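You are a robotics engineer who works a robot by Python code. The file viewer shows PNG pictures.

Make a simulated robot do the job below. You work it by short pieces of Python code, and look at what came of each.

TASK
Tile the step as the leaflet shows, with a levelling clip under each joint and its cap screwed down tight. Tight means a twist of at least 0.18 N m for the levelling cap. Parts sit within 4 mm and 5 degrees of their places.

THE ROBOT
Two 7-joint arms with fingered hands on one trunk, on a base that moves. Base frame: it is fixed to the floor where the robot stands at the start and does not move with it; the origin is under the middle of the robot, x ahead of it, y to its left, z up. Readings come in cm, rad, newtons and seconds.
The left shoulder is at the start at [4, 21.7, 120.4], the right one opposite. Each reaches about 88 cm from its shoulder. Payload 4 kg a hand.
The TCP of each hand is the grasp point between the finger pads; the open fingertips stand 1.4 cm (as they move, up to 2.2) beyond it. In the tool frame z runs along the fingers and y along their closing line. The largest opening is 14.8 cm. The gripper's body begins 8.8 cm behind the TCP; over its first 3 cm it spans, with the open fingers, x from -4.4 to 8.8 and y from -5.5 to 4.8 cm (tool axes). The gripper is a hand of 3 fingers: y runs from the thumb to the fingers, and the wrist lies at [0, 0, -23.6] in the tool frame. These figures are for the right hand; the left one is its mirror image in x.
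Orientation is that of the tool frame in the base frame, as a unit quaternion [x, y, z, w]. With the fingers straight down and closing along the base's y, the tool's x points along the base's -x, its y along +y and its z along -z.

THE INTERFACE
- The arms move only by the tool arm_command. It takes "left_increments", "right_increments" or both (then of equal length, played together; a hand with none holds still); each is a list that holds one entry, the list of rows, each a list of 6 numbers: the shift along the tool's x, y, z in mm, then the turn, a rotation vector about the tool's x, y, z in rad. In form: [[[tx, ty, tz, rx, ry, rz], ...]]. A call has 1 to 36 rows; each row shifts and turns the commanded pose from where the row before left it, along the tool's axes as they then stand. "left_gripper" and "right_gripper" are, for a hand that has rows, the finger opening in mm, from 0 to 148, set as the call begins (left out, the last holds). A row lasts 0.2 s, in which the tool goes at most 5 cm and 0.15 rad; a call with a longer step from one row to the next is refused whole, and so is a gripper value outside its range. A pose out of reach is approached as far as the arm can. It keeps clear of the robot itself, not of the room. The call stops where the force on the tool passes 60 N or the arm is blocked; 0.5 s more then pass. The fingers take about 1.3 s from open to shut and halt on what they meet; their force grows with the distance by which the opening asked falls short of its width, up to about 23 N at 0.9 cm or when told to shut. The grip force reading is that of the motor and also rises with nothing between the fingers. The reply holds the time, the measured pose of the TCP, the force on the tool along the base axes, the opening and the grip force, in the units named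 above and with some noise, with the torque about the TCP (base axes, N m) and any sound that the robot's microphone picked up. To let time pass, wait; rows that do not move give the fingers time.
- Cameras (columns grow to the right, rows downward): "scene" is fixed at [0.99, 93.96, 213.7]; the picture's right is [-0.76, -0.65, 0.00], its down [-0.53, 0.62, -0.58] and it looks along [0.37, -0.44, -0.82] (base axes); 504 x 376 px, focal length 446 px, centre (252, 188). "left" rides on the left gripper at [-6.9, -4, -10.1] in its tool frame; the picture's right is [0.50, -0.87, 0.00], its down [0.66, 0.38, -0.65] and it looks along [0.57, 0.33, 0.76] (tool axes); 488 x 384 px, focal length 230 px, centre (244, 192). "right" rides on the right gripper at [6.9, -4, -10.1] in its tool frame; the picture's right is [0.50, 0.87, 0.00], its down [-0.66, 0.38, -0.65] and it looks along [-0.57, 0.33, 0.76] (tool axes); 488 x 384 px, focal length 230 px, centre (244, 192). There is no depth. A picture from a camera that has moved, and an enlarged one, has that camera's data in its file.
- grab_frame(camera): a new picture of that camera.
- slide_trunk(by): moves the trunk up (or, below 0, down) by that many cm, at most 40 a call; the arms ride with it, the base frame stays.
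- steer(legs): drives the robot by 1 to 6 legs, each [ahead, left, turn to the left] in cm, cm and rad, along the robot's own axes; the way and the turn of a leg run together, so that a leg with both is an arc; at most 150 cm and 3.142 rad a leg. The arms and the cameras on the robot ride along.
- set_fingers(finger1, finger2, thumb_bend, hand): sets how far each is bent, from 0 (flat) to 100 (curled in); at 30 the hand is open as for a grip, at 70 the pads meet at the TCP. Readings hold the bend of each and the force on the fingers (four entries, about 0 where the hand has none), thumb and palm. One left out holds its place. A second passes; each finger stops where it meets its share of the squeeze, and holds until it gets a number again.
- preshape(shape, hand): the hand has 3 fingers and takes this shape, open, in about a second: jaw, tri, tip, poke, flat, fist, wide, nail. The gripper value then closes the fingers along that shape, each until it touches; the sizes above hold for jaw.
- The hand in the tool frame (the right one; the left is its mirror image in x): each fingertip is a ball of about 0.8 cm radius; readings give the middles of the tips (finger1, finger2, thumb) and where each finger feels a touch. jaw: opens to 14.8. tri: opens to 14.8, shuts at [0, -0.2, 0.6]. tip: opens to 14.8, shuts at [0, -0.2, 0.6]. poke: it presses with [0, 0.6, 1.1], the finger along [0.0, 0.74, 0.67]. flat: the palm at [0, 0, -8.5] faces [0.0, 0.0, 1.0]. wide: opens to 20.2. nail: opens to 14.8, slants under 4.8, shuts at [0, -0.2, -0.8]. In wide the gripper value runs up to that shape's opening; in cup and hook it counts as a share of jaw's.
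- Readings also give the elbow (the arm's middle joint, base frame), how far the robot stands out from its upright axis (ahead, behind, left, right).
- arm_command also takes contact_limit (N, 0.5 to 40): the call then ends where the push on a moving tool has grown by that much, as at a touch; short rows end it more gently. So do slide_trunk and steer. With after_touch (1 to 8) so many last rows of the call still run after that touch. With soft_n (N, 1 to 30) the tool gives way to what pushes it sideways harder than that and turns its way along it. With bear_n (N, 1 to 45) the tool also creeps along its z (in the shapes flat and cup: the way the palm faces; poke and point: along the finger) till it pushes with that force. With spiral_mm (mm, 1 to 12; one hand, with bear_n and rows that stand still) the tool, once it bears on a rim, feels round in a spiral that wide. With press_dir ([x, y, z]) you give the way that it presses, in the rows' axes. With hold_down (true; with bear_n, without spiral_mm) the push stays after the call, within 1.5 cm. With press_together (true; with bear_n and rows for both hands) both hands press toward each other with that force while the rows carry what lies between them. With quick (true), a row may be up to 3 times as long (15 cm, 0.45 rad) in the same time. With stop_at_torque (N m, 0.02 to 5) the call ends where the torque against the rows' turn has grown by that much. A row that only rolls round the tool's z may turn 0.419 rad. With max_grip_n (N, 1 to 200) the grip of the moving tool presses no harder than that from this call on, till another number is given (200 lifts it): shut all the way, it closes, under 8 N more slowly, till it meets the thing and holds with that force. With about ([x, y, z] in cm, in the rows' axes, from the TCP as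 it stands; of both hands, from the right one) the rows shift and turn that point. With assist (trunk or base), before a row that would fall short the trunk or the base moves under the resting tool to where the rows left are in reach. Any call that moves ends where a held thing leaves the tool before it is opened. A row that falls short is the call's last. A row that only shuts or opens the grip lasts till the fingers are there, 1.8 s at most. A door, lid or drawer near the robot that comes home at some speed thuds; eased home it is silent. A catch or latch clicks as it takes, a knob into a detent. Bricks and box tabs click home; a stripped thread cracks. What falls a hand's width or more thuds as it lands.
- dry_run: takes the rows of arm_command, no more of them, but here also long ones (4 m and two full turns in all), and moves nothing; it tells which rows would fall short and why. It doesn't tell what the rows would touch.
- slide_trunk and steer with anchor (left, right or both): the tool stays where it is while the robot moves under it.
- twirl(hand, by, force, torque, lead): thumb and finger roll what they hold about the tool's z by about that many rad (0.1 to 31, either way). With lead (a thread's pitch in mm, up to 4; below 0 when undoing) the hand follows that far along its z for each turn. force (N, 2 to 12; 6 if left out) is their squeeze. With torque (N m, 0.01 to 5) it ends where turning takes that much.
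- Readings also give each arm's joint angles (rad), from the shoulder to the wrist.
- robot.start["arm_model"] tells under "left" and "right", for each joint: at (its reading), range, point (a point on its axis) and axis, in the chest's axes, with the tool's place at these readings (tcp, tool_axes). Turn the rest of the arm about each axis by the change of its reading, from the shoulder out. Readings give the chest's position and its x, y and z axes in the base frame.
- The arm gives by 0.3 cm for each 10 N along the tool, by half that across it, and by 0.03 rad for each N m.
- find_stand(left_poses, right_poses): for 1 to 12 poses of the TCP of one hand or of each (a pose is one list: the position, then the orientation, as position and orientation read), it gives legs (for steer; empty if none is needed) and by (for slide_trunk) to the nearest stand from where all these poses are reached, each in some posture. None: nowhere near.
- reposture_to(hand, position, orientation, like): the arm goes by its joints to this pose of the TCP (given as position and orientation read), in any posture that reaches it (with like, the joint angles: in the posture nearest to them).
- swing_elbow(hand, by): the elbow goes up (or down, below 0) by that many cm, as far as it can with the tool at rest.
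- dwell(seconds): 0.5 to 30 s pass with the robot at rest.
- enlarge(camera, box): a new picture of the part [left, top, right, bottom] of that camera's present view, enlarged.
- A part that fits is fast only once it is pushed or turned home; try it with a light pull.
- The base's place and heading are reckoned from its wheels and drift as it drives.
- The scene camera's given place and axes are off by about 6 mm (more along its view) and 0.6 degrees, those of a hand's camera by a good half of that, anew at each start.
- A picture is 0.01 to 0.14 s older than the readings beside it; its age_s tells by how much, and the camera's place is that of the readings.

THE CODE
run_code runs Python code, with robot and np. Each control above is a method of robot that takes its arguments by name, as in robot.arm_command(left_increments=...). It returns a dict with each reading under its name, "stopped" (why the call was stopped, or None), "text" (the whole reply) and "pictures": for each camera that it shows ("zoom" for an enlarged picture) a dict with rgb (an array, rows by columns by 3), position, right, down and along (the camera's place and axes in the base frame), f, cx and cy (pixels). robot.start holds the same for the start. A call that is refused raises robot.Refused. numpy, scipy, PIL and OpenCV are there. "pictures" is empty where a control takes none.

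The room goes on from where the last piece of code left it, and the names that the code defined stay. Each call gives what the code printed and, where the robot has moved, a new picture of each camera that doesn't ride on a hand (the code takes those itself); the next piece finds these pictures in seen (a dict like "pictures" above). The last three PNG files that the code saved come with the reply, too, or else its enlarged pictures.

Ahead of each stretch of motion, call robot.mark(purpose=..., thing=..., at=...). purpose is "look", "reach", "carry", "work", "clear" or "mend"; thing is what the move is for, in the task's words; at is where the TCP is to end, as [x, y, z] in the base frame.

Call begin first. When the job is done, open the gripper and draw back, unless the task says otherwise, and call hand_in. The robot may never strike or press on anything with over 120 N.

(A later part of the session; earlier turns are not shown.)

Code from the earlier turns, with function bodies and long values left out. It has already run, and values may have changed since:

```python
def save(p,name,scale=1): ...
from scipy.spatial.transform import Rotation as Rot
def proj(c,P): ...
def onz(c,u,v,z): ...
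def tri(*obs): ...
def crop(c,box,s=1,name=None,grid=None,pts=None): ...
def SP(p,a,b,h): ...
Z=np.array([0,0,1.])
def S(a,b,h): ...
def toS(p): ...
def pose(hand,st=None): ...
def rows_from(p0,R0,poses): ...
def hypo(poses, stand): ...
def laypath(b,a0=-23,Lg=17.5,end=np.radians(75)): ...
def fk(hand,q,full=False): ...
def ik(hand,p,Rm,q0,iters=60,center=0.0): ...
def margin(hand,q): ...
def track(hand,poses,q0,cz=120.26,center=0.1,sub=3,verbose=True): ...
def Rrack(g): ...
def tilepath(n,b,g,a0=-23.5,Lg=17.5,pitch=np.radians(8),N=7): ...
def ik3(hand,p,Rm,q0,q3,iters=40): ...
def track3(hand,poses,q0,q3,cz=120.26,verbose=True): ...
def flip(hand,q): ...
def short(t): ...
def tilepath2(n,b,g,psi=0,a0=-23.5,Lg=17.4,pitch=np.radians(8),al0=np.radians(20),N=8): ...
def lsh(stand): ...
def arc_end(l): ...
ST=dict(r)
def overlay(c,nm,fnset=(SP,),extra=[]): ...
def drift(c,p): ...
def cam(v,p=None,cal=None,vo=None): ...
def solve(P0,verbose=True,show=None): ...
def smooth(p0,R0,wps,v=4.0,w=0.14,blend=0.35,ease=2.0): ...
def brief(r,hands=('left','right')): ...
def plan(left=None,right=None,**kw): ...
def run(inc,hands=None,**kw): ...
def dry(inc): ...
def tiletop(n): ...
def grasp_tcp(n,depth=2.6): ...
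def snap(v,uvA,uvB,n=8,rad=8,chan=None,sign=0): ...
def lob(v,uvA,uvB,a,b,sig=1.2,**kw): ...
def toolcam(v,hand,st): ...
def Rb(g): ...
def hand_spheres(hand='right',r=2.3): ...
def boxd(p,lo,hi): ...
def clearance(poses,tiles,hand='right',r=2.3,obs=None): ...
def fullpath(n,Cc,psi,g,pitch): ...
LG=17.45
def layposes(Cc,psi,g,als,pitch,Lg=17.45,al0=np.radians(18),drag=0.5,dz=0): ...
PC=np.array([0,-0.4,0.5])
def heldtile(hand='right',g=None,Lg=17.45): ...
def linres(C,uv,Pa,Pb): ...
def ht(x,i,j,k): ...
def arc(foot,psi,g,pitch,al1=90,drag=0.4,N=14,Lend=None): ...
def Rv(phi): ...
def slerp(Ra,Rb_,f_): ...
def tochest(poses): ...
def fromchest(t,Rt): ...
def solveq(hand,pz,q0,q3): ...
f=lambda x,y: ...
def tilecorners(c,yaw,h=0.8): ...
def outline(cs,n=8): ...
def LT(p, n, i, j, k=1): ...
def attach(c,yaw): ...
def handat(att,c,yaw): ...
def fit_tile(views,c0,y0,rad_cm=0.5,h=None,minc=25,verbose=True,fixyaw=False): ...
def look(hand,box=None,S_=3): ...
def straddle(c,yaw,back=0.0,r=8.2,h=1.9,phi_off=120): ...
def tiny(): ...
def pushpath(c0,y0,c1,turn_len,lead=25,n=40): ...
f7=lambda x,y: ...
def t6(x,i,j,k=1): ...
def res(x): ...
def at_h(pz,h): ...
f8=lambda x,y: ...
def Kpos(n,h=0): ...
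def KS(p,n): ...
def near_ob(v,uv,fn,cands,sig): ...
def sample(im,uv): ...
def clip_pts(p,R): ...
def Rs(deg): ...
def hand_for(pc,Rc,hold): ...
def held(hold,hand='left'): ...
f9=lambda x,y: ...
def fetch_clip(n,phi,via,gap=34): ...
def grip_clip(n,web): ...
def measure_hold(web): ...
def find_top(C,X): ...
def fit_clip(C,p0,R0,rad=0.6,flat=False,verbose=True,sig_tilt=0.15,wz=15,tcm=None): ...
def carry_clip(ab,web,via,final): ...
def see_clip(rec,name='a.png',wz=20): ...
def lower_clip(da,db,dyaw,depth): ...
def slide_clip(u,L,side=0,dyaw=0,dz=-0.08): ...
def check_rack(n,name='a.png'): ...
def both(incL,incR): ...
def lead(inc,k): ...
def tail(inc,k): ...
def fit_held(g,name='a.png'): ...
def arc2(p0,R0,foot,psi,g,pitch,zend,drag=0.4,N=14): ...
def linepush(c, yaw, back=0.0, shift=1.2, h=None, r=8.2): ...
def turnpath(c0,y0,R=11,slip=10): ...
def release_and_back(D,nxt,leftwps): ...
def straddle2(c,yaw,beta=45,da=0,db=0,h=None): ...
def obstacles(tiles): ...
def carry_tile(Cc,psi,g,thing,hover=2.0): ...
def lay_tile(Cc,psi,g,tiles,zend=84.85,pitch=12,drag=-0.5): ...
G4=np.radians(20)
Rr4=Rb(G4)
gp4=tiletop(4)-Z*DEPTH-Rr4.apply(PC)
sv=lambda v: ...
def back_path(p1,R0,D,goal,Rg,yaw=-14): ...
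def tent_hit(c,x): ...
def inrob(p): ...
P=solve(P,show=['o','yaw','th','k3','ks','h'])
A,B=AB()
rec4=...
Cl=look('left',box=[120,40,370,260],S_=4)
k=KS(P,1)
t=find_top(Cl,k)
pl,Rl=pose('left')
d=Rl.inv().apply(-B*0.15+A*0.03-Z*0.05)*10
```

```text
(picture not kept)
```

```python
gbr=-30.35
carry_clip((-22.8,gbr),90,[S(-30,-10,10.5)],(-20.15,gbr))
rec3=[SP(P,a,b,0) for b in('g5','g6') for a in('g4',-24,-23,-22,-21)]
Cl,pk,Rkk=see_clip(rec3); tiny()
```

```text
17 every row is in reach
t 204.5 stopped: None | 
left S [-23.25 -30.17   3.64] F [0.1, 0.9, -0.8] M [0.03, 0.01, 0.02] gap 0.54 grip 8.8 ff [8.1, 8.8, 0.1, 0.1, 9.0, 0.0] q [1.39, 0.26, -1.55, 1.38, -2.28, 1.78, 1.49]
   left_touch [[-0.42, 0.07, 0.64], [0.37, 0.13, 0.61], [0.13, -0.64, 0.6]]
   left joints allow a turn about the tool's z of [4.538, -1.745]
clip [-22.773 -30.484   0.973] yaw 88.59 tilt a,b [-0.1  1.6] [15, 6, 0, 5] top [765.344 917.17 ] mad 0.25
in hand [ 0.461 -0.324  2.669] [ 0.134 -0.238  2.704]
at 204 s; pictures: scene, a.png, t.png
```

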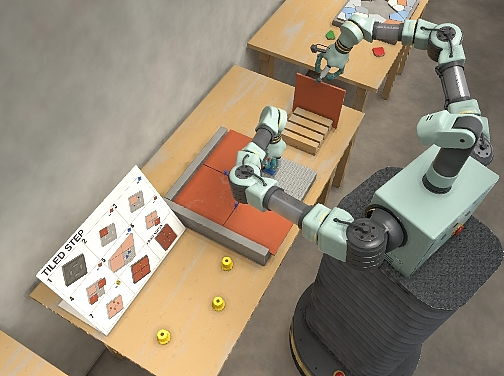

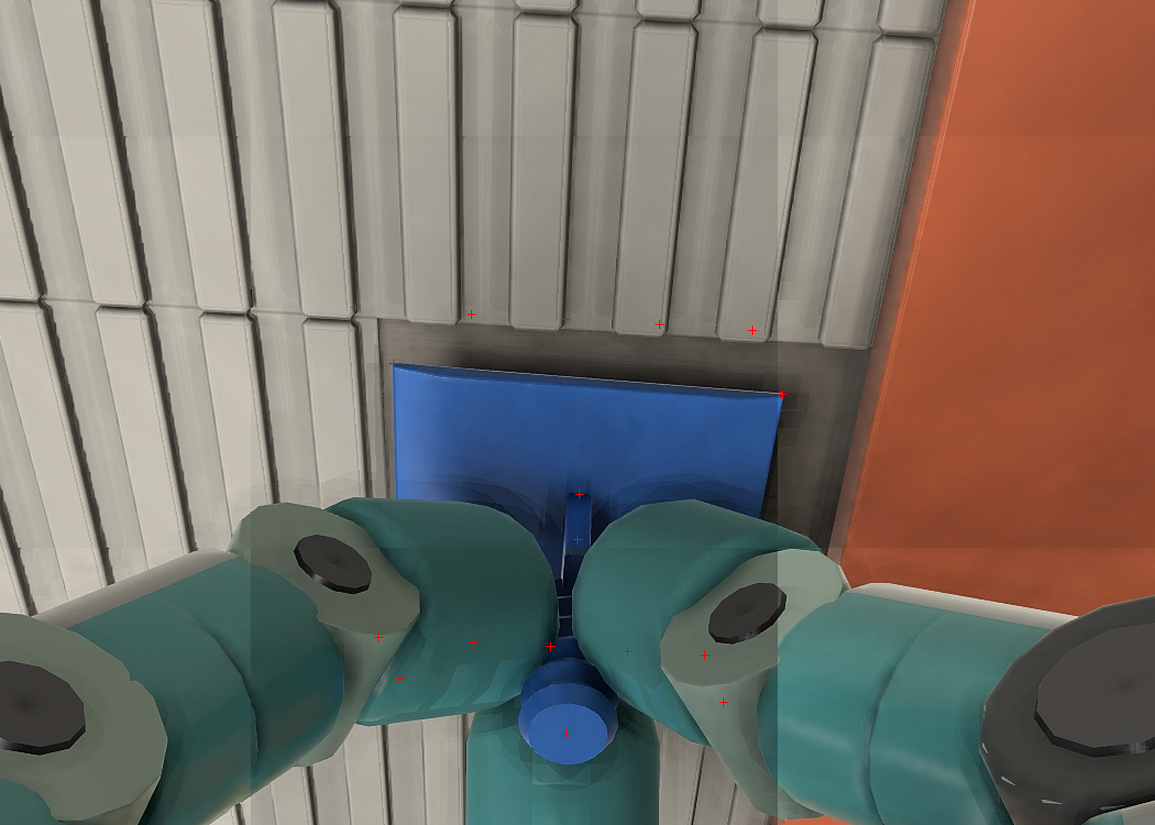

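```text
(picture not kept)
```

```python
pl,Rl=pose('left'); print(np.degrees([Rl.apply([0,0,-1])@A,Rl.apply([0,0,-1])@B]))
hold=(np.array([0.3,-0.28,2.7]),Rl.inv()*Rkk)
dR=Rot.from_rotvec(Z*np.radians(1.3))*Rot.from_rotvec(A*np.radians(1.3))
pc=pl+Rl.apply(hold[0]); Rn=dR*Rl; q=pc+A*0.35-Rn.apply(hold[0])
print(np.degrees([(dR*Rkk).apply([0,0,1])@A,(dR*Rkk).apply([0,0,1])@B]))
r=run(plan(left=[(q-Z*0.45,Rn),(q-Z*1.7,Rn)],v=0.2,ease=0),contact_limit=2)
Cl,pk,Rkk=see_clip(rec3); tiny()
```

```text
[0.846 2.057]
[-0.112  0.27 ]
t 206.9 stopped: stopped in row 10 (left hand): the force on the tool changed by as much as was asked; the commanded pose now lies on the row's line, as far along as the tool got | 
left S [-22.75 -30.37   2.58] F [0.4, 0.0, 1.0] M [-0.04, -0.01, 0.01] gap 0.53 grip 8.8 ff [7.4, 9.0, 0.0, 0.0, 9.4, 0.1] q [1.38, 0.24, -1.56, 1.32, -2.27, 1.78, 1.48]
   left_touch [[-0.49, 0.0, 0.61], [0.54, 0.04, 0.65], [0.08, -0.53, 0.67]]
   left joints allow a turn about the tool's z of [4.538, -1.745]
   stopped in row 10 (left hand) the force on the tool changed by as much as was asked; the commanded pose now lies on the row's line, as far along as the tool got
clip [-22.273 -30.516  -0.055] yaw 89.56 tilt a,b [-0.3  2.1] [15, 5, 0, 5] top [768.432 911.573] mad 0.60
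in hand [ 0.398 -0.371  2.627] [ 0.3  -0.28  2.7 ]
at 207 s; pictures: scene, a.png, t.png
```

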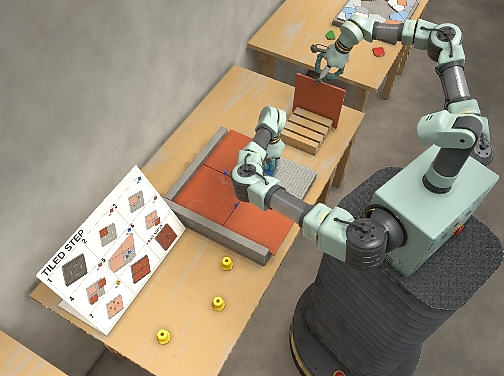

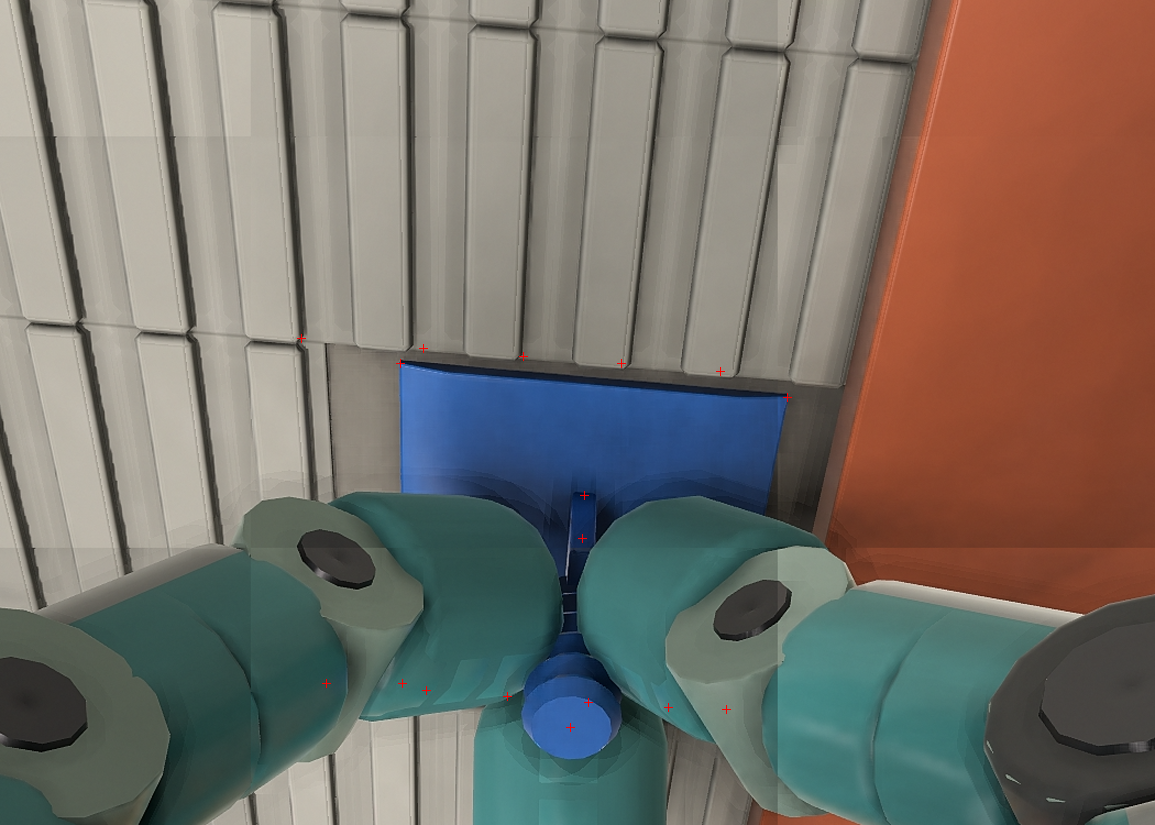

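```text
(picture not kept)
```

```python
pl,Rl=pose('left')
r=run(plan(left=[(pl+B*0.15+A*0.1,Rl),(pl+B*0.15+A*0.2-Z*0.25,Rl)],v=0.12,ease=0),contact_limit=2)
Cl,pk,Rkk=see_clip(rec3); tiny()
```

```text
t 208.3 stopped: stopped in row 4 (left hand): the force on the tool changed by as much as was asked; the commanded pose now lies on the row's line, as far along as the tool got | 
left S [-22.54 -30.29   2.65] F [-0.4, 0.0, 1.1] M [-0.06, -0.02, -0.01] gap 0.53 grip 8.7 ff [7.5, 9.4, 0.0, 0.0, 9.2, 0.1] q [1.38, 0.24, -1.56, 1.32, -2.27, 1.78, 1.48]
   left_touch [[-0.45, 0.01, 0.61], [0.52, 0.13, 0.61], [0.11, -0.58, 0.59]]
   left joints allow a turn about the tool's z of [4.538, -1.745]
   stopped in row 4 (left hand) the force on the tool changed by as much as was asked; the commanded pose now lies on the row's line, as far along as the tool got
clip [-22.283 -30.297  -0.077] yaw 89.15 tilt a,b [-0.2  3. ] [15, 5, 0, 4] top [768.    911.571] mad 0.21
in hand [ 0.153 -0.276  2.722] [ 0.3  -0.28  2.7 ]
at 208 s; pictures: scene, a.png, t.png
```

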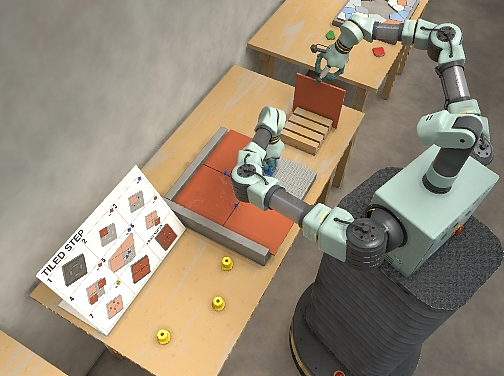

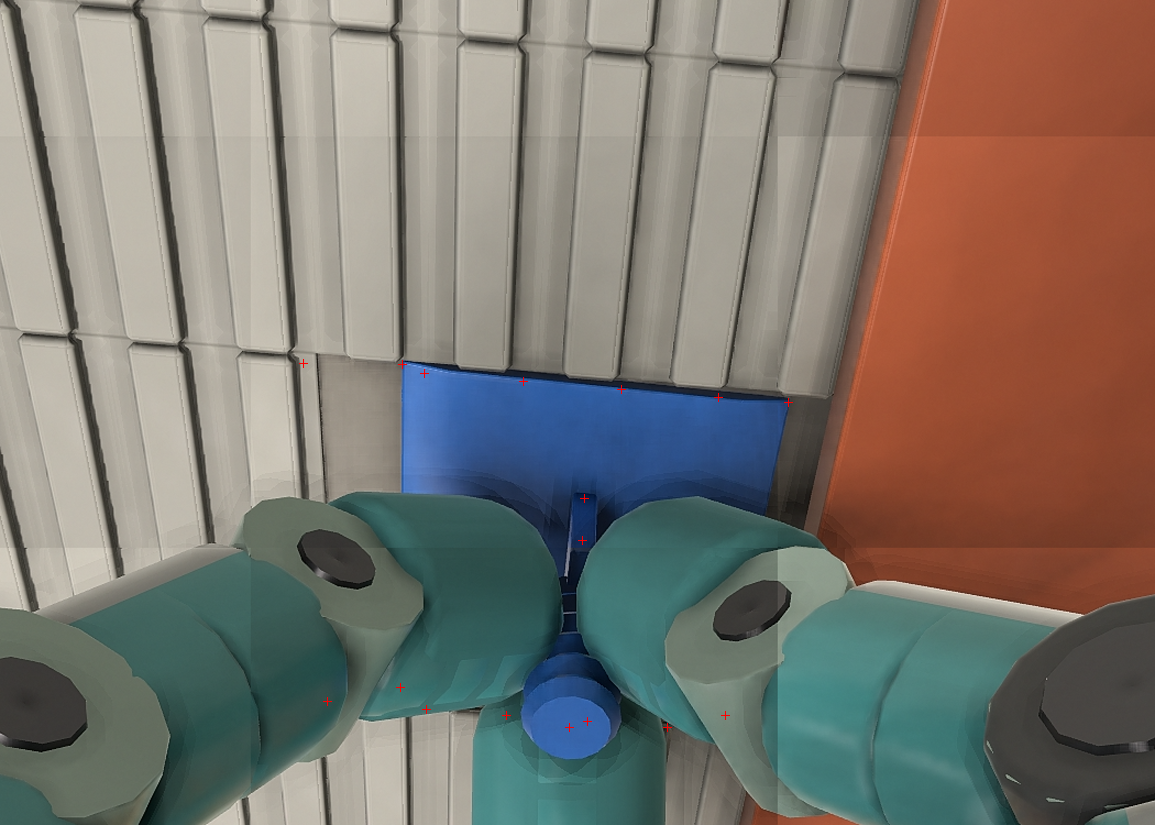

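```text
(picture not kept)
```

```python
r=slide_clip(A,3.0,side=-B*0.04,dyaw=0.2,dz=0.0)
Cl,pk,Rkk=see_clip(rec3); tiny()
```

```text
t 211.5 stopped: stopped in row 13 (left hand): the force on the tool changed by as much as was asked; the commanded pose now lies on the row's line, as far along as the tool got | 
left S [-20.35 -30.29   2.74] F [-1.4, -0.2, -0.5] M [-0.04, 0.0, -0.01] gap 0.51 grip 9.1 ff [8.4, 9.6, 0.0, 0.1, 9.2, 0.0] q [1.4, 0.22, -1.57, 1.2, -2.25, 1.77, 1.39]
   left_touch [[-0.37, 0.08, 0.58], [0.38, 0.2, 0.65], [0.01, -0.63, 0.46]]
   left joints allow a turn about the tool's z of [4.538, -1.92]
   stopped in row 13 (left hand) the force on the tool changed by as much as was asked; the commanded pose now lies on the row's line, as far along as the tool got
clip [-20.048 -30.34    0.032] yaw 89.69 tilt a,b [0.2 3.6] [8, 5, 0, 0] top [762.456 910.847] mad 0.41
in hand [ 0.223 -0.285  2.701] [ 0.3  -0.28  2.7 ]
at 211 s; pictures: scene, a.png, t.png
```

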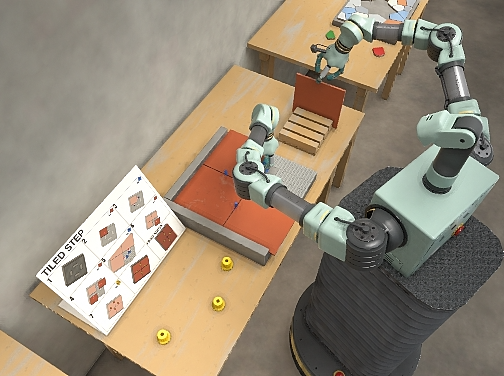

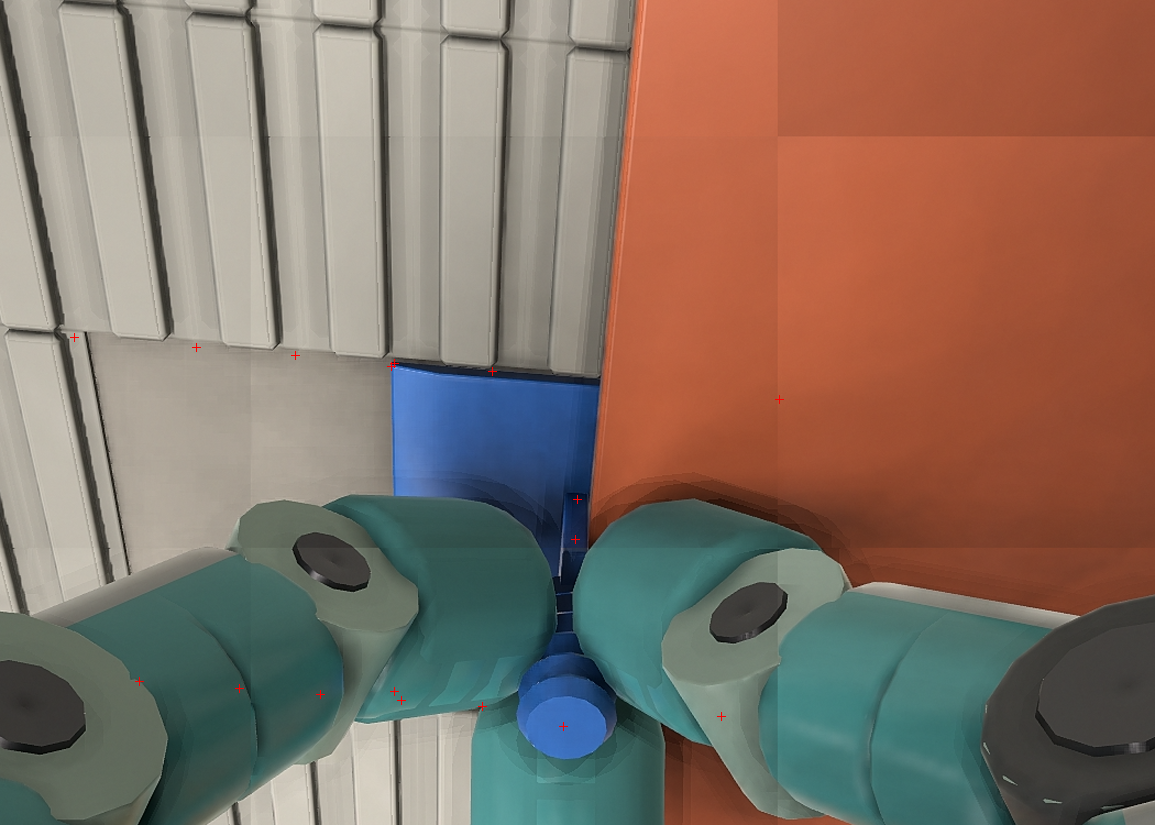

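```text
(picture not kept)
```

```python
off=check_rack(4)
print(toS(gp4[0]) if isinstance(gp4,tuple) else toS(gp4), type(gp4), np.degrees(G4))
for psi_,Cc_ in [(19,(-33.7,-33.9)),(17,(-33.6,-34.0)),(15,(-33.5,-34.0)),(21,(-33.9,-34.0))]:
    ps_=layposes(Cc_,np.radians(psi_),G4,np.radians(np.linspace(18,90,10)),np.radians(12),drag=-0.5)
    print(psi_,Cc_,[toS(x)[:2].round(1).tolist() for x in tilecorners(np.array(Cc_),-np.radians(psi_))]); print('   ',clearance(ps_,[],r=1.3))
tiny()
```

```text
edge offsets in b [-0.04 -0.03]
[-25.443 -65.504  14.843] <class 'numpy.ndarray'> 20.0
19 (-33.7, -33.9) [[-21.0, -27.7], [-39.9, -21.2], [-46.4, -40.1], [-27.5, -46.6]]
    {'table': (np.float64(1.8), 'finger', 9), 'bed': (np.float64(1.4), 'finger', 9), 'block': (np.float64(1.7), 'finger', 9)}
17 (-33.6, -34.0) [[-21.1, -27.4], [-40.2, -21.5], [-46.1, -40.6], [-27.0, -46.5]]
    {'table': (np.float64(1.8), 'finger', 9), 'bed': (np.float64(1.6), 'finger', 9), 'block': (np.float64(1.1), 'finger', 9)}
15 (-33.5, -34.0) [[-21.3, -26.9], [-40.6, -21.8], [-45.7, -41.1], [-26.4, -46.2]]
    {'table': (np.float64(1.8), 'finger', 9), 'bed': (np.float64(1.7), 'finger', 9), 'block': (np.float64(0.5), 'finger', 9)}
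21 (-33.9, -34.0) [[-21.0, -28.2], [-39.7, -21.1], [-46.8, -39.8], [-28.1, -46.9]]
    {'table': (np.float64(1.8), 'finger', 9), 'bed': (np.float64(1.3), 'finger', 9), 'block': (np.float64(2.4), 'finger', 9)}
at 211 s; pictures: a.png, t.png
```

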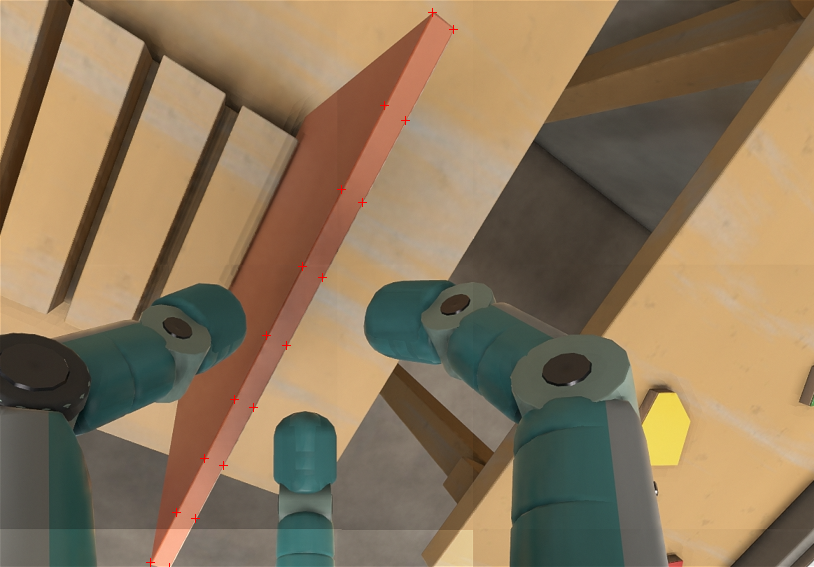

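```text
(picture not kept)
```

```python
pl,Rl=pose('left'); wl=(S(-29,-8,11),Rv(165))
incL=lead(plan(left=[(pl+Z*6,Rl),wl],v=3.6,ease=2,blend=0.45),3)
gR=gp4+A*0.15-B*0.03
incR=plan(right=[(gR,Rr4)],v=0.9,ease=2); incR=lead(incR,len(incL['left_increments'][0])-len(incR['right_increments'][0]))
inc=both(incL,incR); dry(inc)
robot.mark(purpose='reach',thing='last tile',at=gR.round(1).tolist())
r=run(inc,left_gripper=34)
print(pose('right')[0]-gR)
off=check_rack(4); tiny()
```

```text
14 rows: every row is in reach
t 216.1 stopped: None | 
left S [-29.15  -8.14  10.71] F [-0.2, 0.1, 0.2] M [0.0, 0.02, 0.0] gap 3.52 grip 0.0 ff [0.1, 0.0, 0.0, 0.1, 0.0, 0.0] q [1.62, 0.88, -1.68, 2.14, -2.16, 1.8, 0.8]
right S [-25.21 -65.46  14.8 ] F [0.5, -0.1, -0.3] M [-0.02, -0.01, -0.01] gap 3.89 grip 0.0 ff [0.1, 0.0, 0.0, 0.1, 0.1, 0.0] q [1.89, 0.72, -2.13, 1.35, -1.62, 1.12, -1.68]
   left joints allow a turn about the tool's z of [4.014, -2.793]
   right joints allow a turn about the tool's z of [4.712, -1.222]
[ 0.07   0.085 -0.043]
edge offsets in b [-0.1  -0.09]
at 216 s; pictures: scene, a.png, t.png
```

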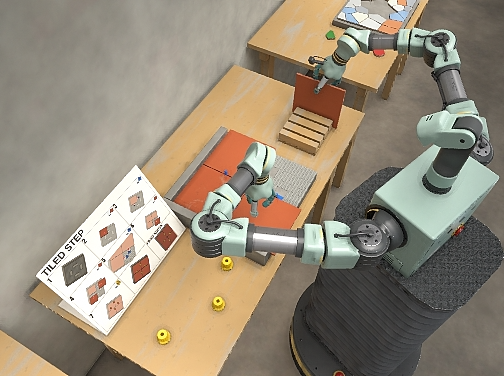

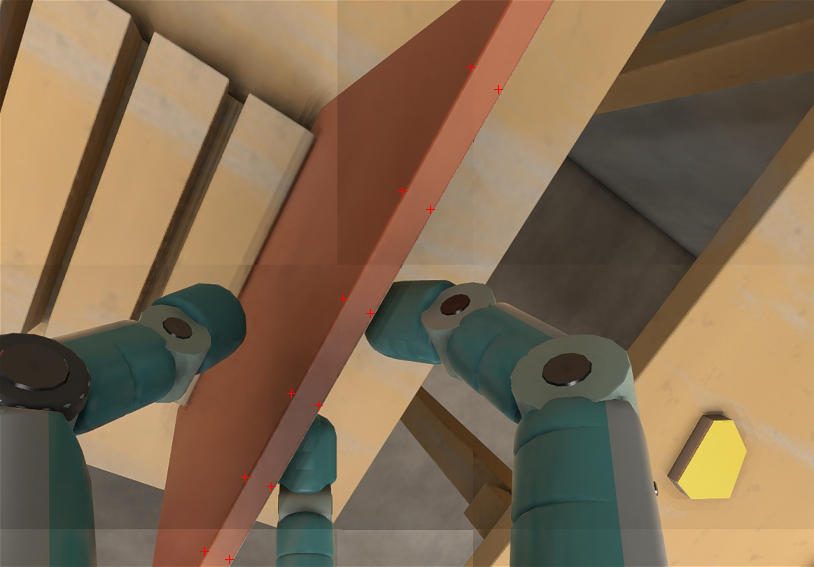

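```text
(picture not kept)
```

```python
r=run({'right_increments':[[[0.]*6]*6]},right_gripper=0)
STEMS=[(-10.1,-20.2),(-20.13,-10.15),(-20.1,-30.35),(-30.3,-20.15)]
Cc=(-33.85,-34.05); psi=np.radians(19.5)
def tile_pts(pz,g,sag=0):
    p,R=pz; Rt=R*Rot.from_rotvec(np.radians([-4,0,-2])*sag)*Rb(g).inv(); pin=p+R.apply(PC)
    return np.array([toS(pin+Rt.apply(A*10*i+B*0.38*j-Z*LG)) for i in np.linspace(-1,1,41) for j in (-1,1)])
def carry_seq(Cc,psi,g,hover=2.0,lift=8.0,f=0.8):
    D=B*np.cos(psi)+A*np.sin(psi)
    lay=layposes(Cc,psi,g,np.radians([18,90]),np.radians(12)); p1,R1=lay[0]; p1=p1+D*1.1; p0,R0=pose('right')
    mid=(p0*(1-f)+p1*f); mid[2]=p0[2]+lift-1.0
    return smooth(p0,R0,[(p0+Z*lift,R0),(mid,slerp(R0,R1,0.95)),(p1+Z*hover,R1)],v=2.5,w=0.1,ease=3,blend=0.33),lay
seq,lay=carry_seq(Cc,psi,G4)
for pz in seq:
    o=[]
    for sag in (0,1):
        T=tile_pts(pz,G4,sag)
        ds=min(np.hypot(np.maximum(np.hypot(T[:,0]-a,T[:,1]-b)-0.45,0),np.maximum(T[:,2]-3.1,0)).min() for a,b in STEMS)
        dt=min(min(boxd(x,[-20.1,-40.3,0],[0,0,1]),boxd(x,[-40.3,-20.1,0],[0,0,1])) for x in T)
        db=min(boxd(x,[-33.3,-64.5,-5],[-17.3,-48.2,0.6]) for x in T)
        o+=[ds,dt,db,T[:,2].min()]
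    print(toS(pz[0]).round(1),np.round(o,1))
```

```text
t 219.0 stopped: None | 
right S [-25.34 -65.48  14.71] F [0.5, -0.7, 0.1] M [-0.01, 0.02, 0.02] gap 0.97 grip 22.7 ff [0.1, 0.0, 0.0, 0.1, 20.9, 0.1] q [1.89, 0.72, -2.13, 1.35, -1.62, 1.12, -1.68]
   left_mean force [-0.07, 0.09, 0.01]
   right_mean force [0.33, 0.04, 0.25]
   right_touch [None, None, [-0.01, -0.83, 0.55]]
   right joints allow a turn about the tool's z of [4.712, -1.222]
[-25.3 -65.5  15.3] [33.9 24.5  0.2 -2.6 35.2 25.8  1.5 -2.6]
[-25.3 -65.5  16.5] [33.9 24.4  0.2 -1.4 35.2 25.7  1.5 -1.4]
[-25.3 -65.5  18.3] [33.9 24.4  0.2  0.3 35.2 25.6  1.5  0.4]
[-25.4 -65.4  20.7] [33.8 24.4  2.1  2.7 35.1 25.6  2.6  2.7]
[-25.6 -64.1  22.4] [32.4 23.1  3.9  4.5 33.7 24.4  3.9  4.5]
[-26.  -61.8  22.6] [29.8 20.6  4.   4.6 31.1 21.9  4.1  4.6]
[-26.4 -59.5  22.5] [27.2 18.   4.   4.6 28.5 19.3  4.   4.5]
[-26.8 -57.1  22.4] [24.6 15.5  3.9  4.5 25.9 16.8  3.9  4.4]
[-27.3 -54.8  22.4] [22.  13.   3.9  4.4 23.3 14.3  3.8  4.4]
[-27.7 -52.4  22.3] [19.4 10.6  3.8  4.4 20.7 11.8  3.7  4.3]
[-28.1 -50.1  22.2] [16.9  8.3  3.9  4.4 18.2  9.4  3.7  4.2]
[-28.5 -47.8  22.1] [14.4  6.2  4.3  4.4 15.7  7.2  3.9  4.2]
[-28.9 -45.4  22. ] [11.9  4.5  5.7  4.4 13.2  5.2  4.8  4.2]
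[-29.3 -43.1  22. ] [ 9.5  3.7  7.7  4.4 10.7  3.8  6.5  4.2]
[-29.8 -40.7  21.9] [7.2 3.6 9.8 4.4 8.3 3.4 8.7 4.2]
[-30.2 -38.4  21.8] [ 4.9  3.6 12.1  4.5  6.   3.3 10.9  4.2]
[-30.6 -36.1  21.6] [ 2.8  3.4 14.4  4.4  3.8  3.2 13.2  4. ]
[-31.  -33.8  21. ] [ 1.1  2.9 16.5  3.9  1.6  2.6 15.3  3.5]
[-31.4 -31.6  20.2] [ 0.1  2.2 18.6  3.1  0.   1.9 17.4  2.8]
[-31.7 -29.9  19.6] [ 1.8  1.6 20.2  2.6  0.8  1.4 19.   2.2]
[-31.9 -28.8  19.2] [ 2.   1.2 21.3  2.2  1.9  1.2 20.1  1.8]
[-32.  -28.3  19. ] [ 1.5  1.  21.8  2.   2.4  0.9 20.6  1.6]
at 219 s; pictures: scene
```

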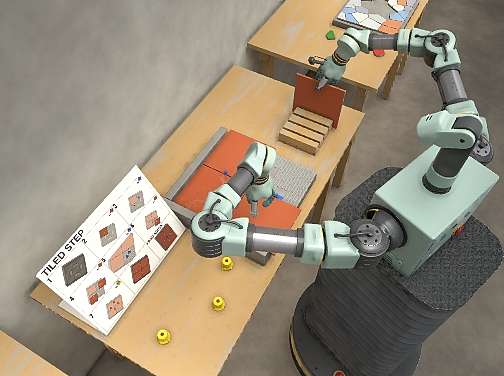

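```python
def carry_seq(Cc,psi,g,hover=2.0,lift=7.5,back=11,side=2.0):
    D=B*np.cos(psi)+A*np.sin(psi)
    lay=layposes(Cc,psi,g,np.radians([18,90]),np.radians(12)); p1,R1=lay[0]; p1=p1+D*1.1; p0,R0=pose('right')
    mid=p1-B*back-A*side; mid[2]=p0[2]+lift-0.6
    return smooth(p0,R0,[(p0+Z*lift,R0),(mid,slerp(R0,R1,0.95)),(p1+Z*hover,R1)],v=2.5,w=0.1,ease=3,blend=0.33),lay
seq,lay=carry_seq(Cc,psi,G4,back=9,side=2.2)
dense=[(a[0]*(1-f)+b[0]*f,slerp(a[1],b[1],f)) for a,b in zip(seq,seq[1:]) for f in (0,0.33,0.67)]+[seq[-1]]
for pz in dense[-26:]:
    o=[]
    for sag in (0,1):
        T=tile_pts(pz,G4,sag)
        ds=min(np.hypot(np.maximum(np.hypot(T[:,0]-a,T[:,1]-b)-0.45,0),np.maximum(T[:,2]-3.1,0)).min() for a,b in STEMS)
        dt=min(min(boxd(x,[-20.1,-40.3,0],[0,0,1]),boxd(x,[-40.3,-20.1,0],[0,0,1])) for x in T)
        o+=[ds,dt,T[:,2].min()]
    print(toS(pz[0]).round(1),np.round(o,1))
print(ST['right_fingertips'],ST['right_finger forces'],[k for k in ST if k.startswith('right')])
Cr=look('right',S_=2); save(Cr,'a.png'); tiny()
```

```text
[-32.1 -43.9  21.8] [10.9  3.9  4.2 12.1  4.4  4. ]
[-32.3 -43.1  21.7] [10.2  3.8  4.2 11.4  4.   4. ]
[-32.6 -42.4  21.7] [ 9.5  3.7  4.2 10.6  3.8  4. ]
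[-32.8 -41.6  21.7] [8.7 3.8 4.3 9.9 3.8 4. ]
[-33.1 -40.9  21.7] [8.  3.9 4.3 9.2 3.8 4. ]
[-33.3 -40.1  21.6] [7.3 3.9 4.3 8.5 3.9 4. ]
[-33.5 -39.3  21.6] [6.6 4.  4.3 7.7 4.  4. ]
[-33.6 -38.5  21.6] [5.9 4.1 4.3 7.  4.1 4. ]
[-33.7 -37.8  21.4] [5.1 4.  4.2 6.3 4.  3.9]
[-33.7 -37.   21.3] [4.4 3.9 4.1 5.5 3.9 3.8]
[-33.7 -36.2  21.2] [3.7 3.9 4.1 4.8 3.9 3.7]
[-33.6 -35.4  21. ] [3.  3.6 3.9 4.  3.6 3.5]
[-33.5 -34.6  20.8] [2.3 3.4 3.7 3.3 3.4 3.4]
[-33.4 -33.9  20.6] [1.6 3.2 3.5 2.6 3.2 3.2]
[-33.2 -33.1  20.4] [1.1 2.9 3.3 1.9 2.9 3. ]
[-33.  -32.4  20.2] [0.9 2.6 3.1 1.3 2.6 2.8]
[-32.8 -31.6  20. ] [0.9 2.3 2.9 1.  2.3 2.6]
[-32.7 -31.1  19.8] [1.1 2.1 2.8 1.  2.1 2.4]
[-32.5 -30.5  19.7] [1.5 1.9 2.6 1.  1.9 2.3]
[-32.4 -30.   19.5] [1.9 1.7 2.5 1.2 1.7 2.1]
[-32.3 -29.6  19.4] [2.3 1.6 2.4 1.4 1.6 2. ]
[-32.2 -29.2  19.3] [2.5 1.4 2.3 1.7 1.4 1.9]
[-32.1 -28.8  19.2] [2.1 1.2 2.2 2.  1.3 1.8]
[-32.1 -28.7  19.1] [1.9 1.1 2.1 2.1 1.1 1.7]
[-32.  -28.5  19.1] [1.7 1.1 2.1 2.3 1.  1.7]
[-32.  -28.3  19. ] [1.5 1.  2.  2.4 0.9 1.6]
[[0.56, 0.47, 0.39], [-0.44, 0.61, 0.36], [0.05, -1.34, 0.49]] [0.1, 0.0, 0.0, 0.1, 20.9, 0.1] ['right_position', 'right_orientation', 'right_wrist_force', 'right_moment', 'right_finger_gap', 'right_grip_force', 'right_shape', 'right_bend', 'right_finger forces', 'right_fingertips', 'right_joint angles', 'right_elbow', "right joints allow a turn about the tool's z of", 'right_mean force', 'right_touch']
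at 219 s; pictures: a.png, t.png
```

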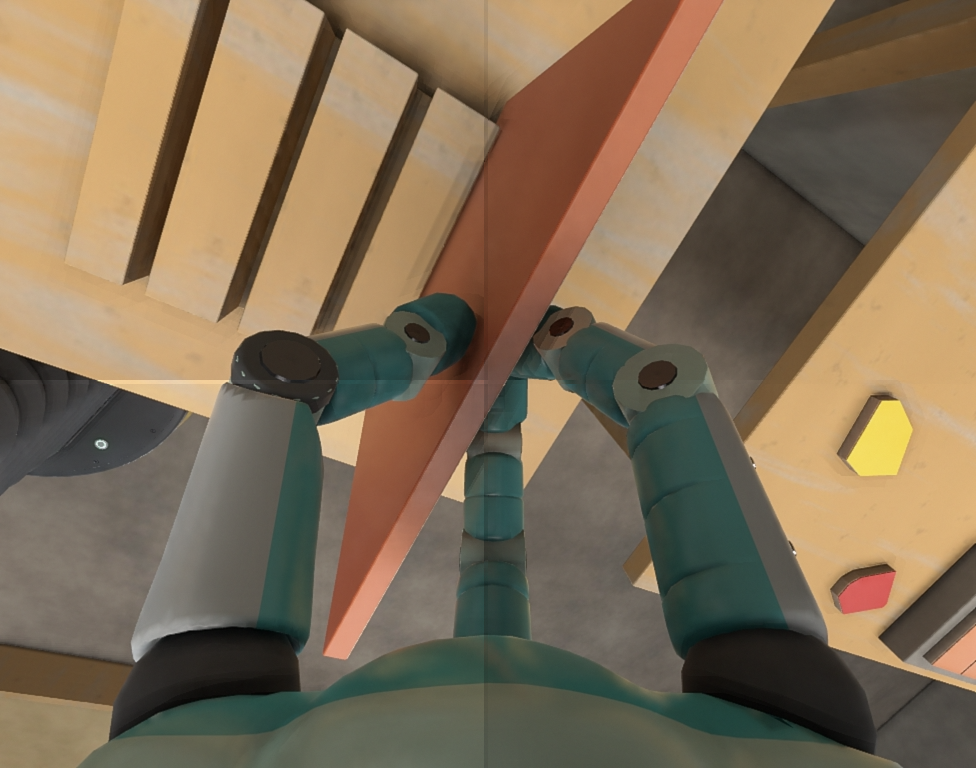

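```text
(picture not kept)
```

```python
seq,lay=carry_seq(Cc,psi,G4,hover=4.2,lift=7.8,back=8,side=1.0)
dense=[(a[0]*(1-f)+b[0]*f,slerp(a[1],b[1],f)) for a,b in zip(seq,seq[1:]) for f in (0,0.33,0.67)]+[seq[-1]]
w=[]
for pz in dense:
    for sag in (0,1):
        T=tile_pts(pz,G4,sag); w.append(min(np.hypot(np.maximum(np.hypot(T[:,0]-a,T[:,1]-b)-0.45,0),np.maximum(T[:,2]-3.1,0)).min() for a,b in STEMS))
print('min stem clearance',min(w))
p0,R0=pose('right'); inc=tail({'right_increments':[rows_from(p0,R0,seq)]},2)
t=robot.dry_run(right_increments=[rows_from(p0,R0,seq[1::2]+layposes(Cc,psi-np.radians(2),G4,np.radians(np.linspace(20,90,12)),np.radians(12)))])['text']; print(len(seq),short(t))
if 'every row' in t and min(w)>1.0:
    robot.mark(purpose='carry',thing='last tile',at=lay[-1][0].round(1).tolist()); r=run(inc)
    foot_now,psi_m=fit_held(G4)
    Cl=look('left',S_=3); crop(Cl,[0,0,1464,1152],0.6,'b.png')
tiny()
```

```text
min stem clearance 1.2420854285579774
22 every row is in reach
t 224.3 stopped: None | 
right S [-31.85 -28.26  21.56] F [0.6, 1.4, -6.6] M [-0.17, 0.01, 0.02] gap 0.96 grip 22.9 ff [0.0, 0.0, 0.0, 0.0, 20.0, 0.1] q [2.04, 0.34, -1.89, 2.09, -2.01, 1.15, -0.01]
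   left_mean force [-0.14, 0.14, -0.34]
   right_mean force [-0.08, -0.12, -6.74]
   right_touch [None, None, [-0.01, -0.89, 0.56]]
   right joints allow a turn about the tool's z of [3.84, -3.142]
[13, 13, 0, 22] mad 0.35 [-0.076 -0.008  0.108] [-5.236 -0.975 -2.459]
foot [-21.249 -27.812   4.089] [-40.159 -21.304   4.356] psi 18.989532043382088
at 224 s; pictures: scene, a.png, b.png, t.png
```

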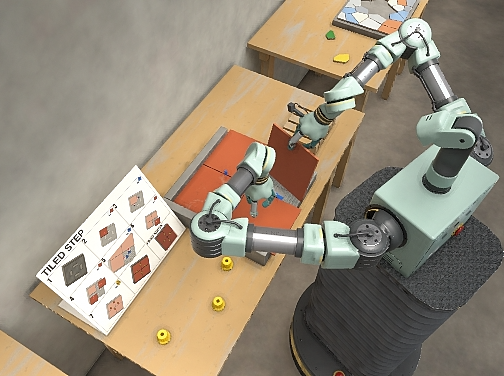

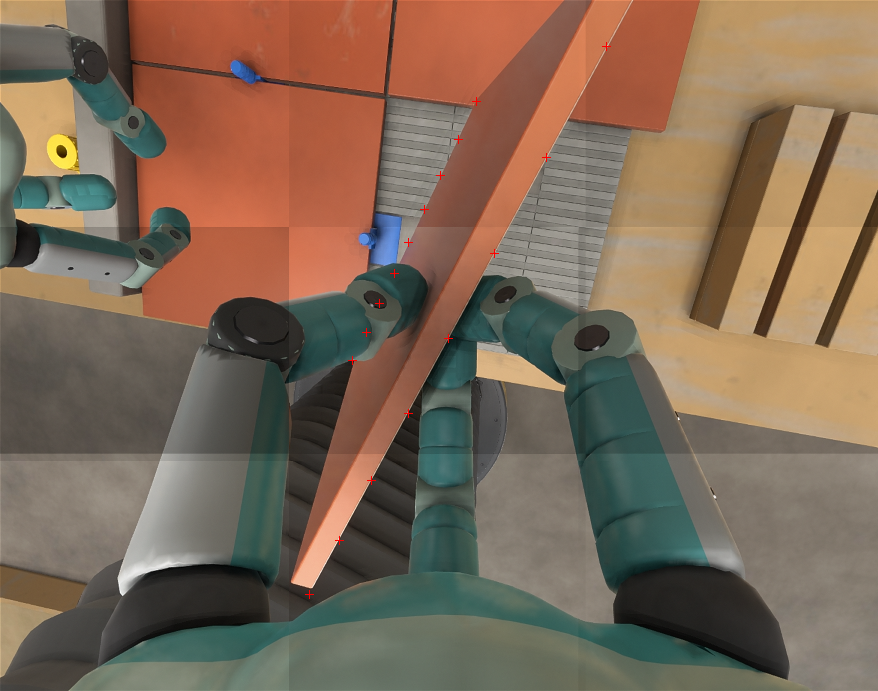

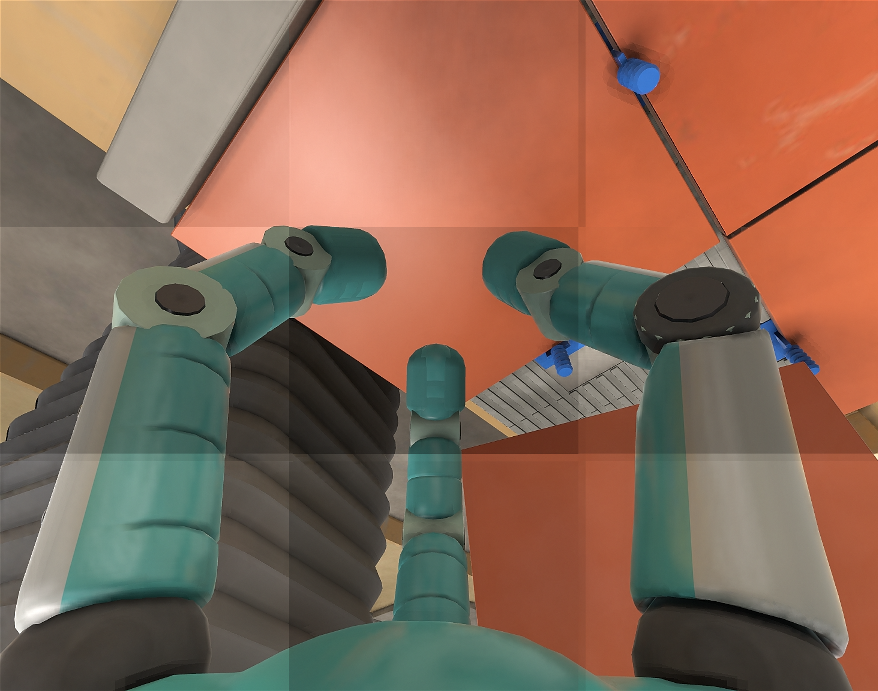

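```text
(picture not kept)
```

```python
Cr=look('right',S_=3)
crop(Cl,[1240,520,1440,720],4,'a.png',grid=20); crop(Cr,[700,80,900,280],4,'b.png',grid=20)
X=tri((Cl,806/0.6,362/0.6),(Cr,476/0.6,102/0.6)); print(X)
try: print(toS(X if not isinstance(X,tuple) else X[0]))
except Exception as e: print(e)
print(toS(onz(Cl,806/0.6,362/0.6,P['oz']+4.3)), toS(onz(Cl,728/0.6,237/0.6,P['oz']+0.95)), toS(onz(Cr,386/0.6,97/0.6,P['oz']+0.95)))
tiny()
```

```text
(array([61.272, 15.915, 88.888]), array([0.31, 0.31]))
[-20.745 -27.127   4.468]
[-20.395 -27.51    4.3  ] [-19.969 -20.114   0.95 ] [-20.552 -20.259   0.95 ]
at 224 s; pictures: a.png, b.png, t.png
```

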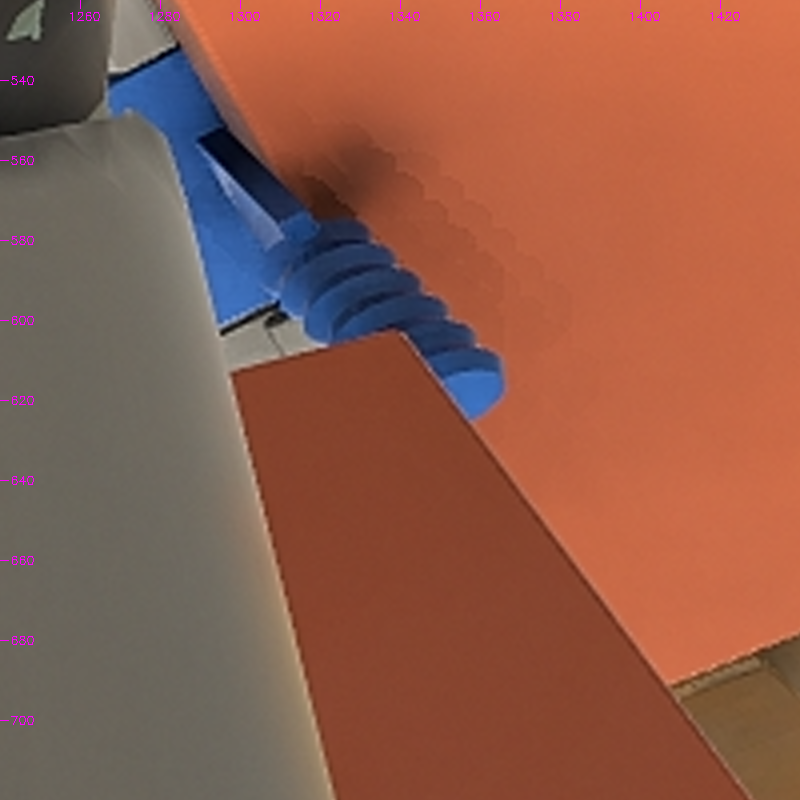

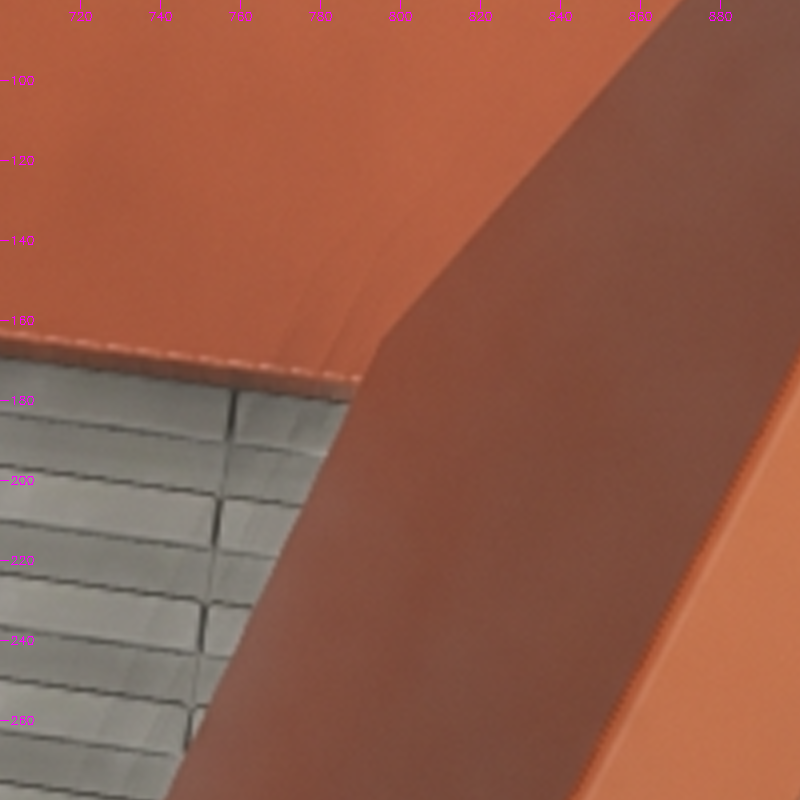

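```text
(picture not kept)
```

```python
Cc=(-34.15,-34.05); psi=psi_m
D=B*np.cos(psi)+A*np.sin(psi); drag=-0.5; goal=S(Cc[0],Cc[1],0)+D*(10+drag); goal[2]=84.4
p0,R0=pose('right'); p1=p0+goal-foot_now; print('shift',toS(p1)-toS(p0))
ps=arc2(p1,R0,goal,psi,G4,np.radians(12),84.75,drag=drag); print(clearance(ps,[],r=1.3))
pm=p1.copy(); pm[2]=p0[2]-1.2
s1=smooth(p0,R0,[(pm,R0),(p1,R0)],v=0.75,ease=1.5); s2=smooth(p1,R0,ps,v=2.0,w=0.085,ease=3.5,blend=0)
inc=tail({'right_increments':[rows_from(p0,R0,s1+s2)]},3)
t=robot.dry_run(**inc)['text']; print(len(inc['right_increments'][0]),short(t))
if 'every row' in t:
    r=run(inc); print('z',pose('right')[0][2],pose('right')[0]-ps[-1][0])
    Cl=look('left',S_=3); Cs=look('scene',box=[170,100,370,270],S_=5)
    c4,y4=fit_tile([Cl,Cs],Cc,-psi,rad_cm=0.7)
    pts=outline(tilecorners(c4,y4,P['th']))
    crop(Cl,[0,0,1464,1152],0.6,'b.png',pts=[proj(Cl,x) for x in pts]); crop(Cs,[0,0,1000,850],0.9,'a.png',pts=[proj(Cs,x) for x in pts])
tiny()
```

```text
shift [-0.355 -0.509 -4.242]
al0 12.5 al1 89.2 Lg 17.34 lat 0.3
{'table': (np.float64(2.1), 'finger', 13), 'bed': (np.float64(1.5), 'finger', 13), 'block': (np.float64(1.8), 'finger', 13)}
27 every row is in reach
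t 229.8 stopped: None | 
right S [-36.72 -41.63   0.15] F [-1.2, 3.0, 0.2] M [0.13, -0.08, 0.02] gap 1.02 grip 22.9 ff [0.1, 0.0, 0.1, 0.1, 24.4, 0.0] q [1.29, 0.87, -2.25, 1.72, -2.06, -0.72, 0.35]
   left_mean force [-0.05, 0.29, 0.09]
   right_mean force [-0.12, 1.51, -1.16]
   right_touch [None, None, [-0.01, -0.77, 0.55]]
   right joints allow a turn about the tool's z of [2.618, -3.84]
z 84.57 [-0.087 -0.123 -0.187]
tile [-34.086 -34.093] yaw -19.35 {0: (33, 0.021), 1: (47, 0.022), 2: (28, 0.033), 3: (18, 0.055)} mad 0.052
at 230 s; pictures: scene, b.png, a.png, t.png
```

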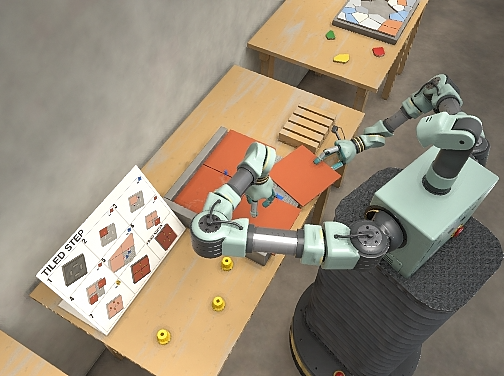

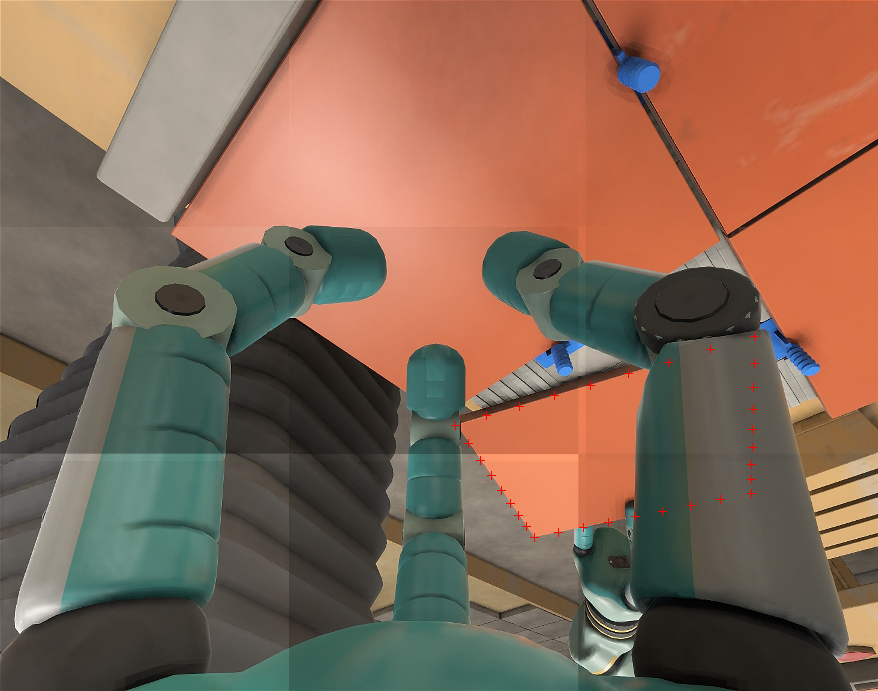

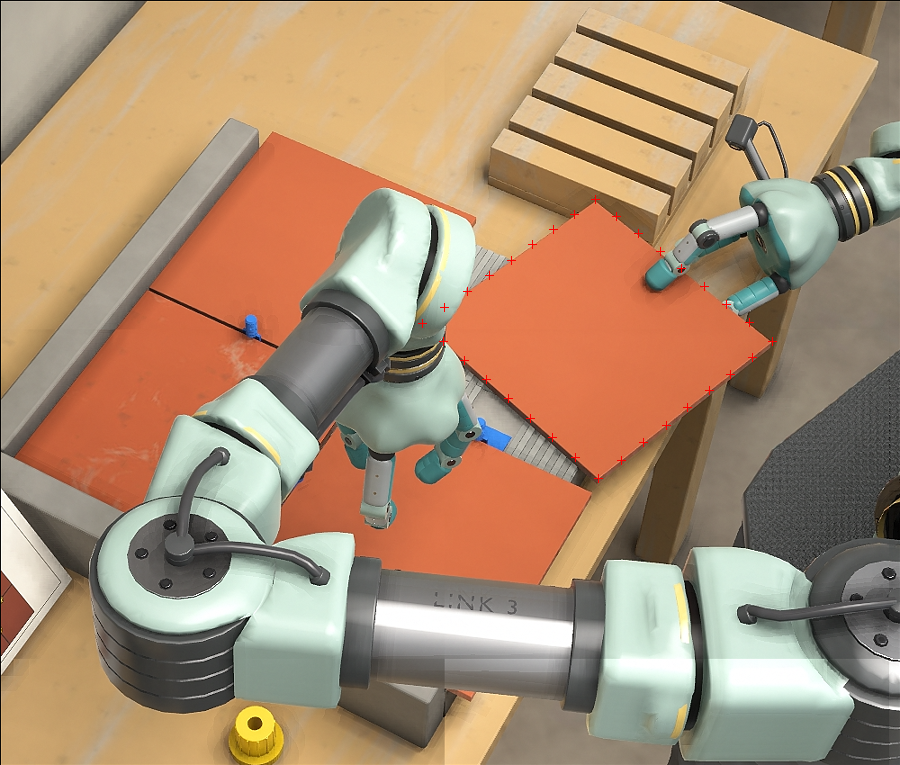

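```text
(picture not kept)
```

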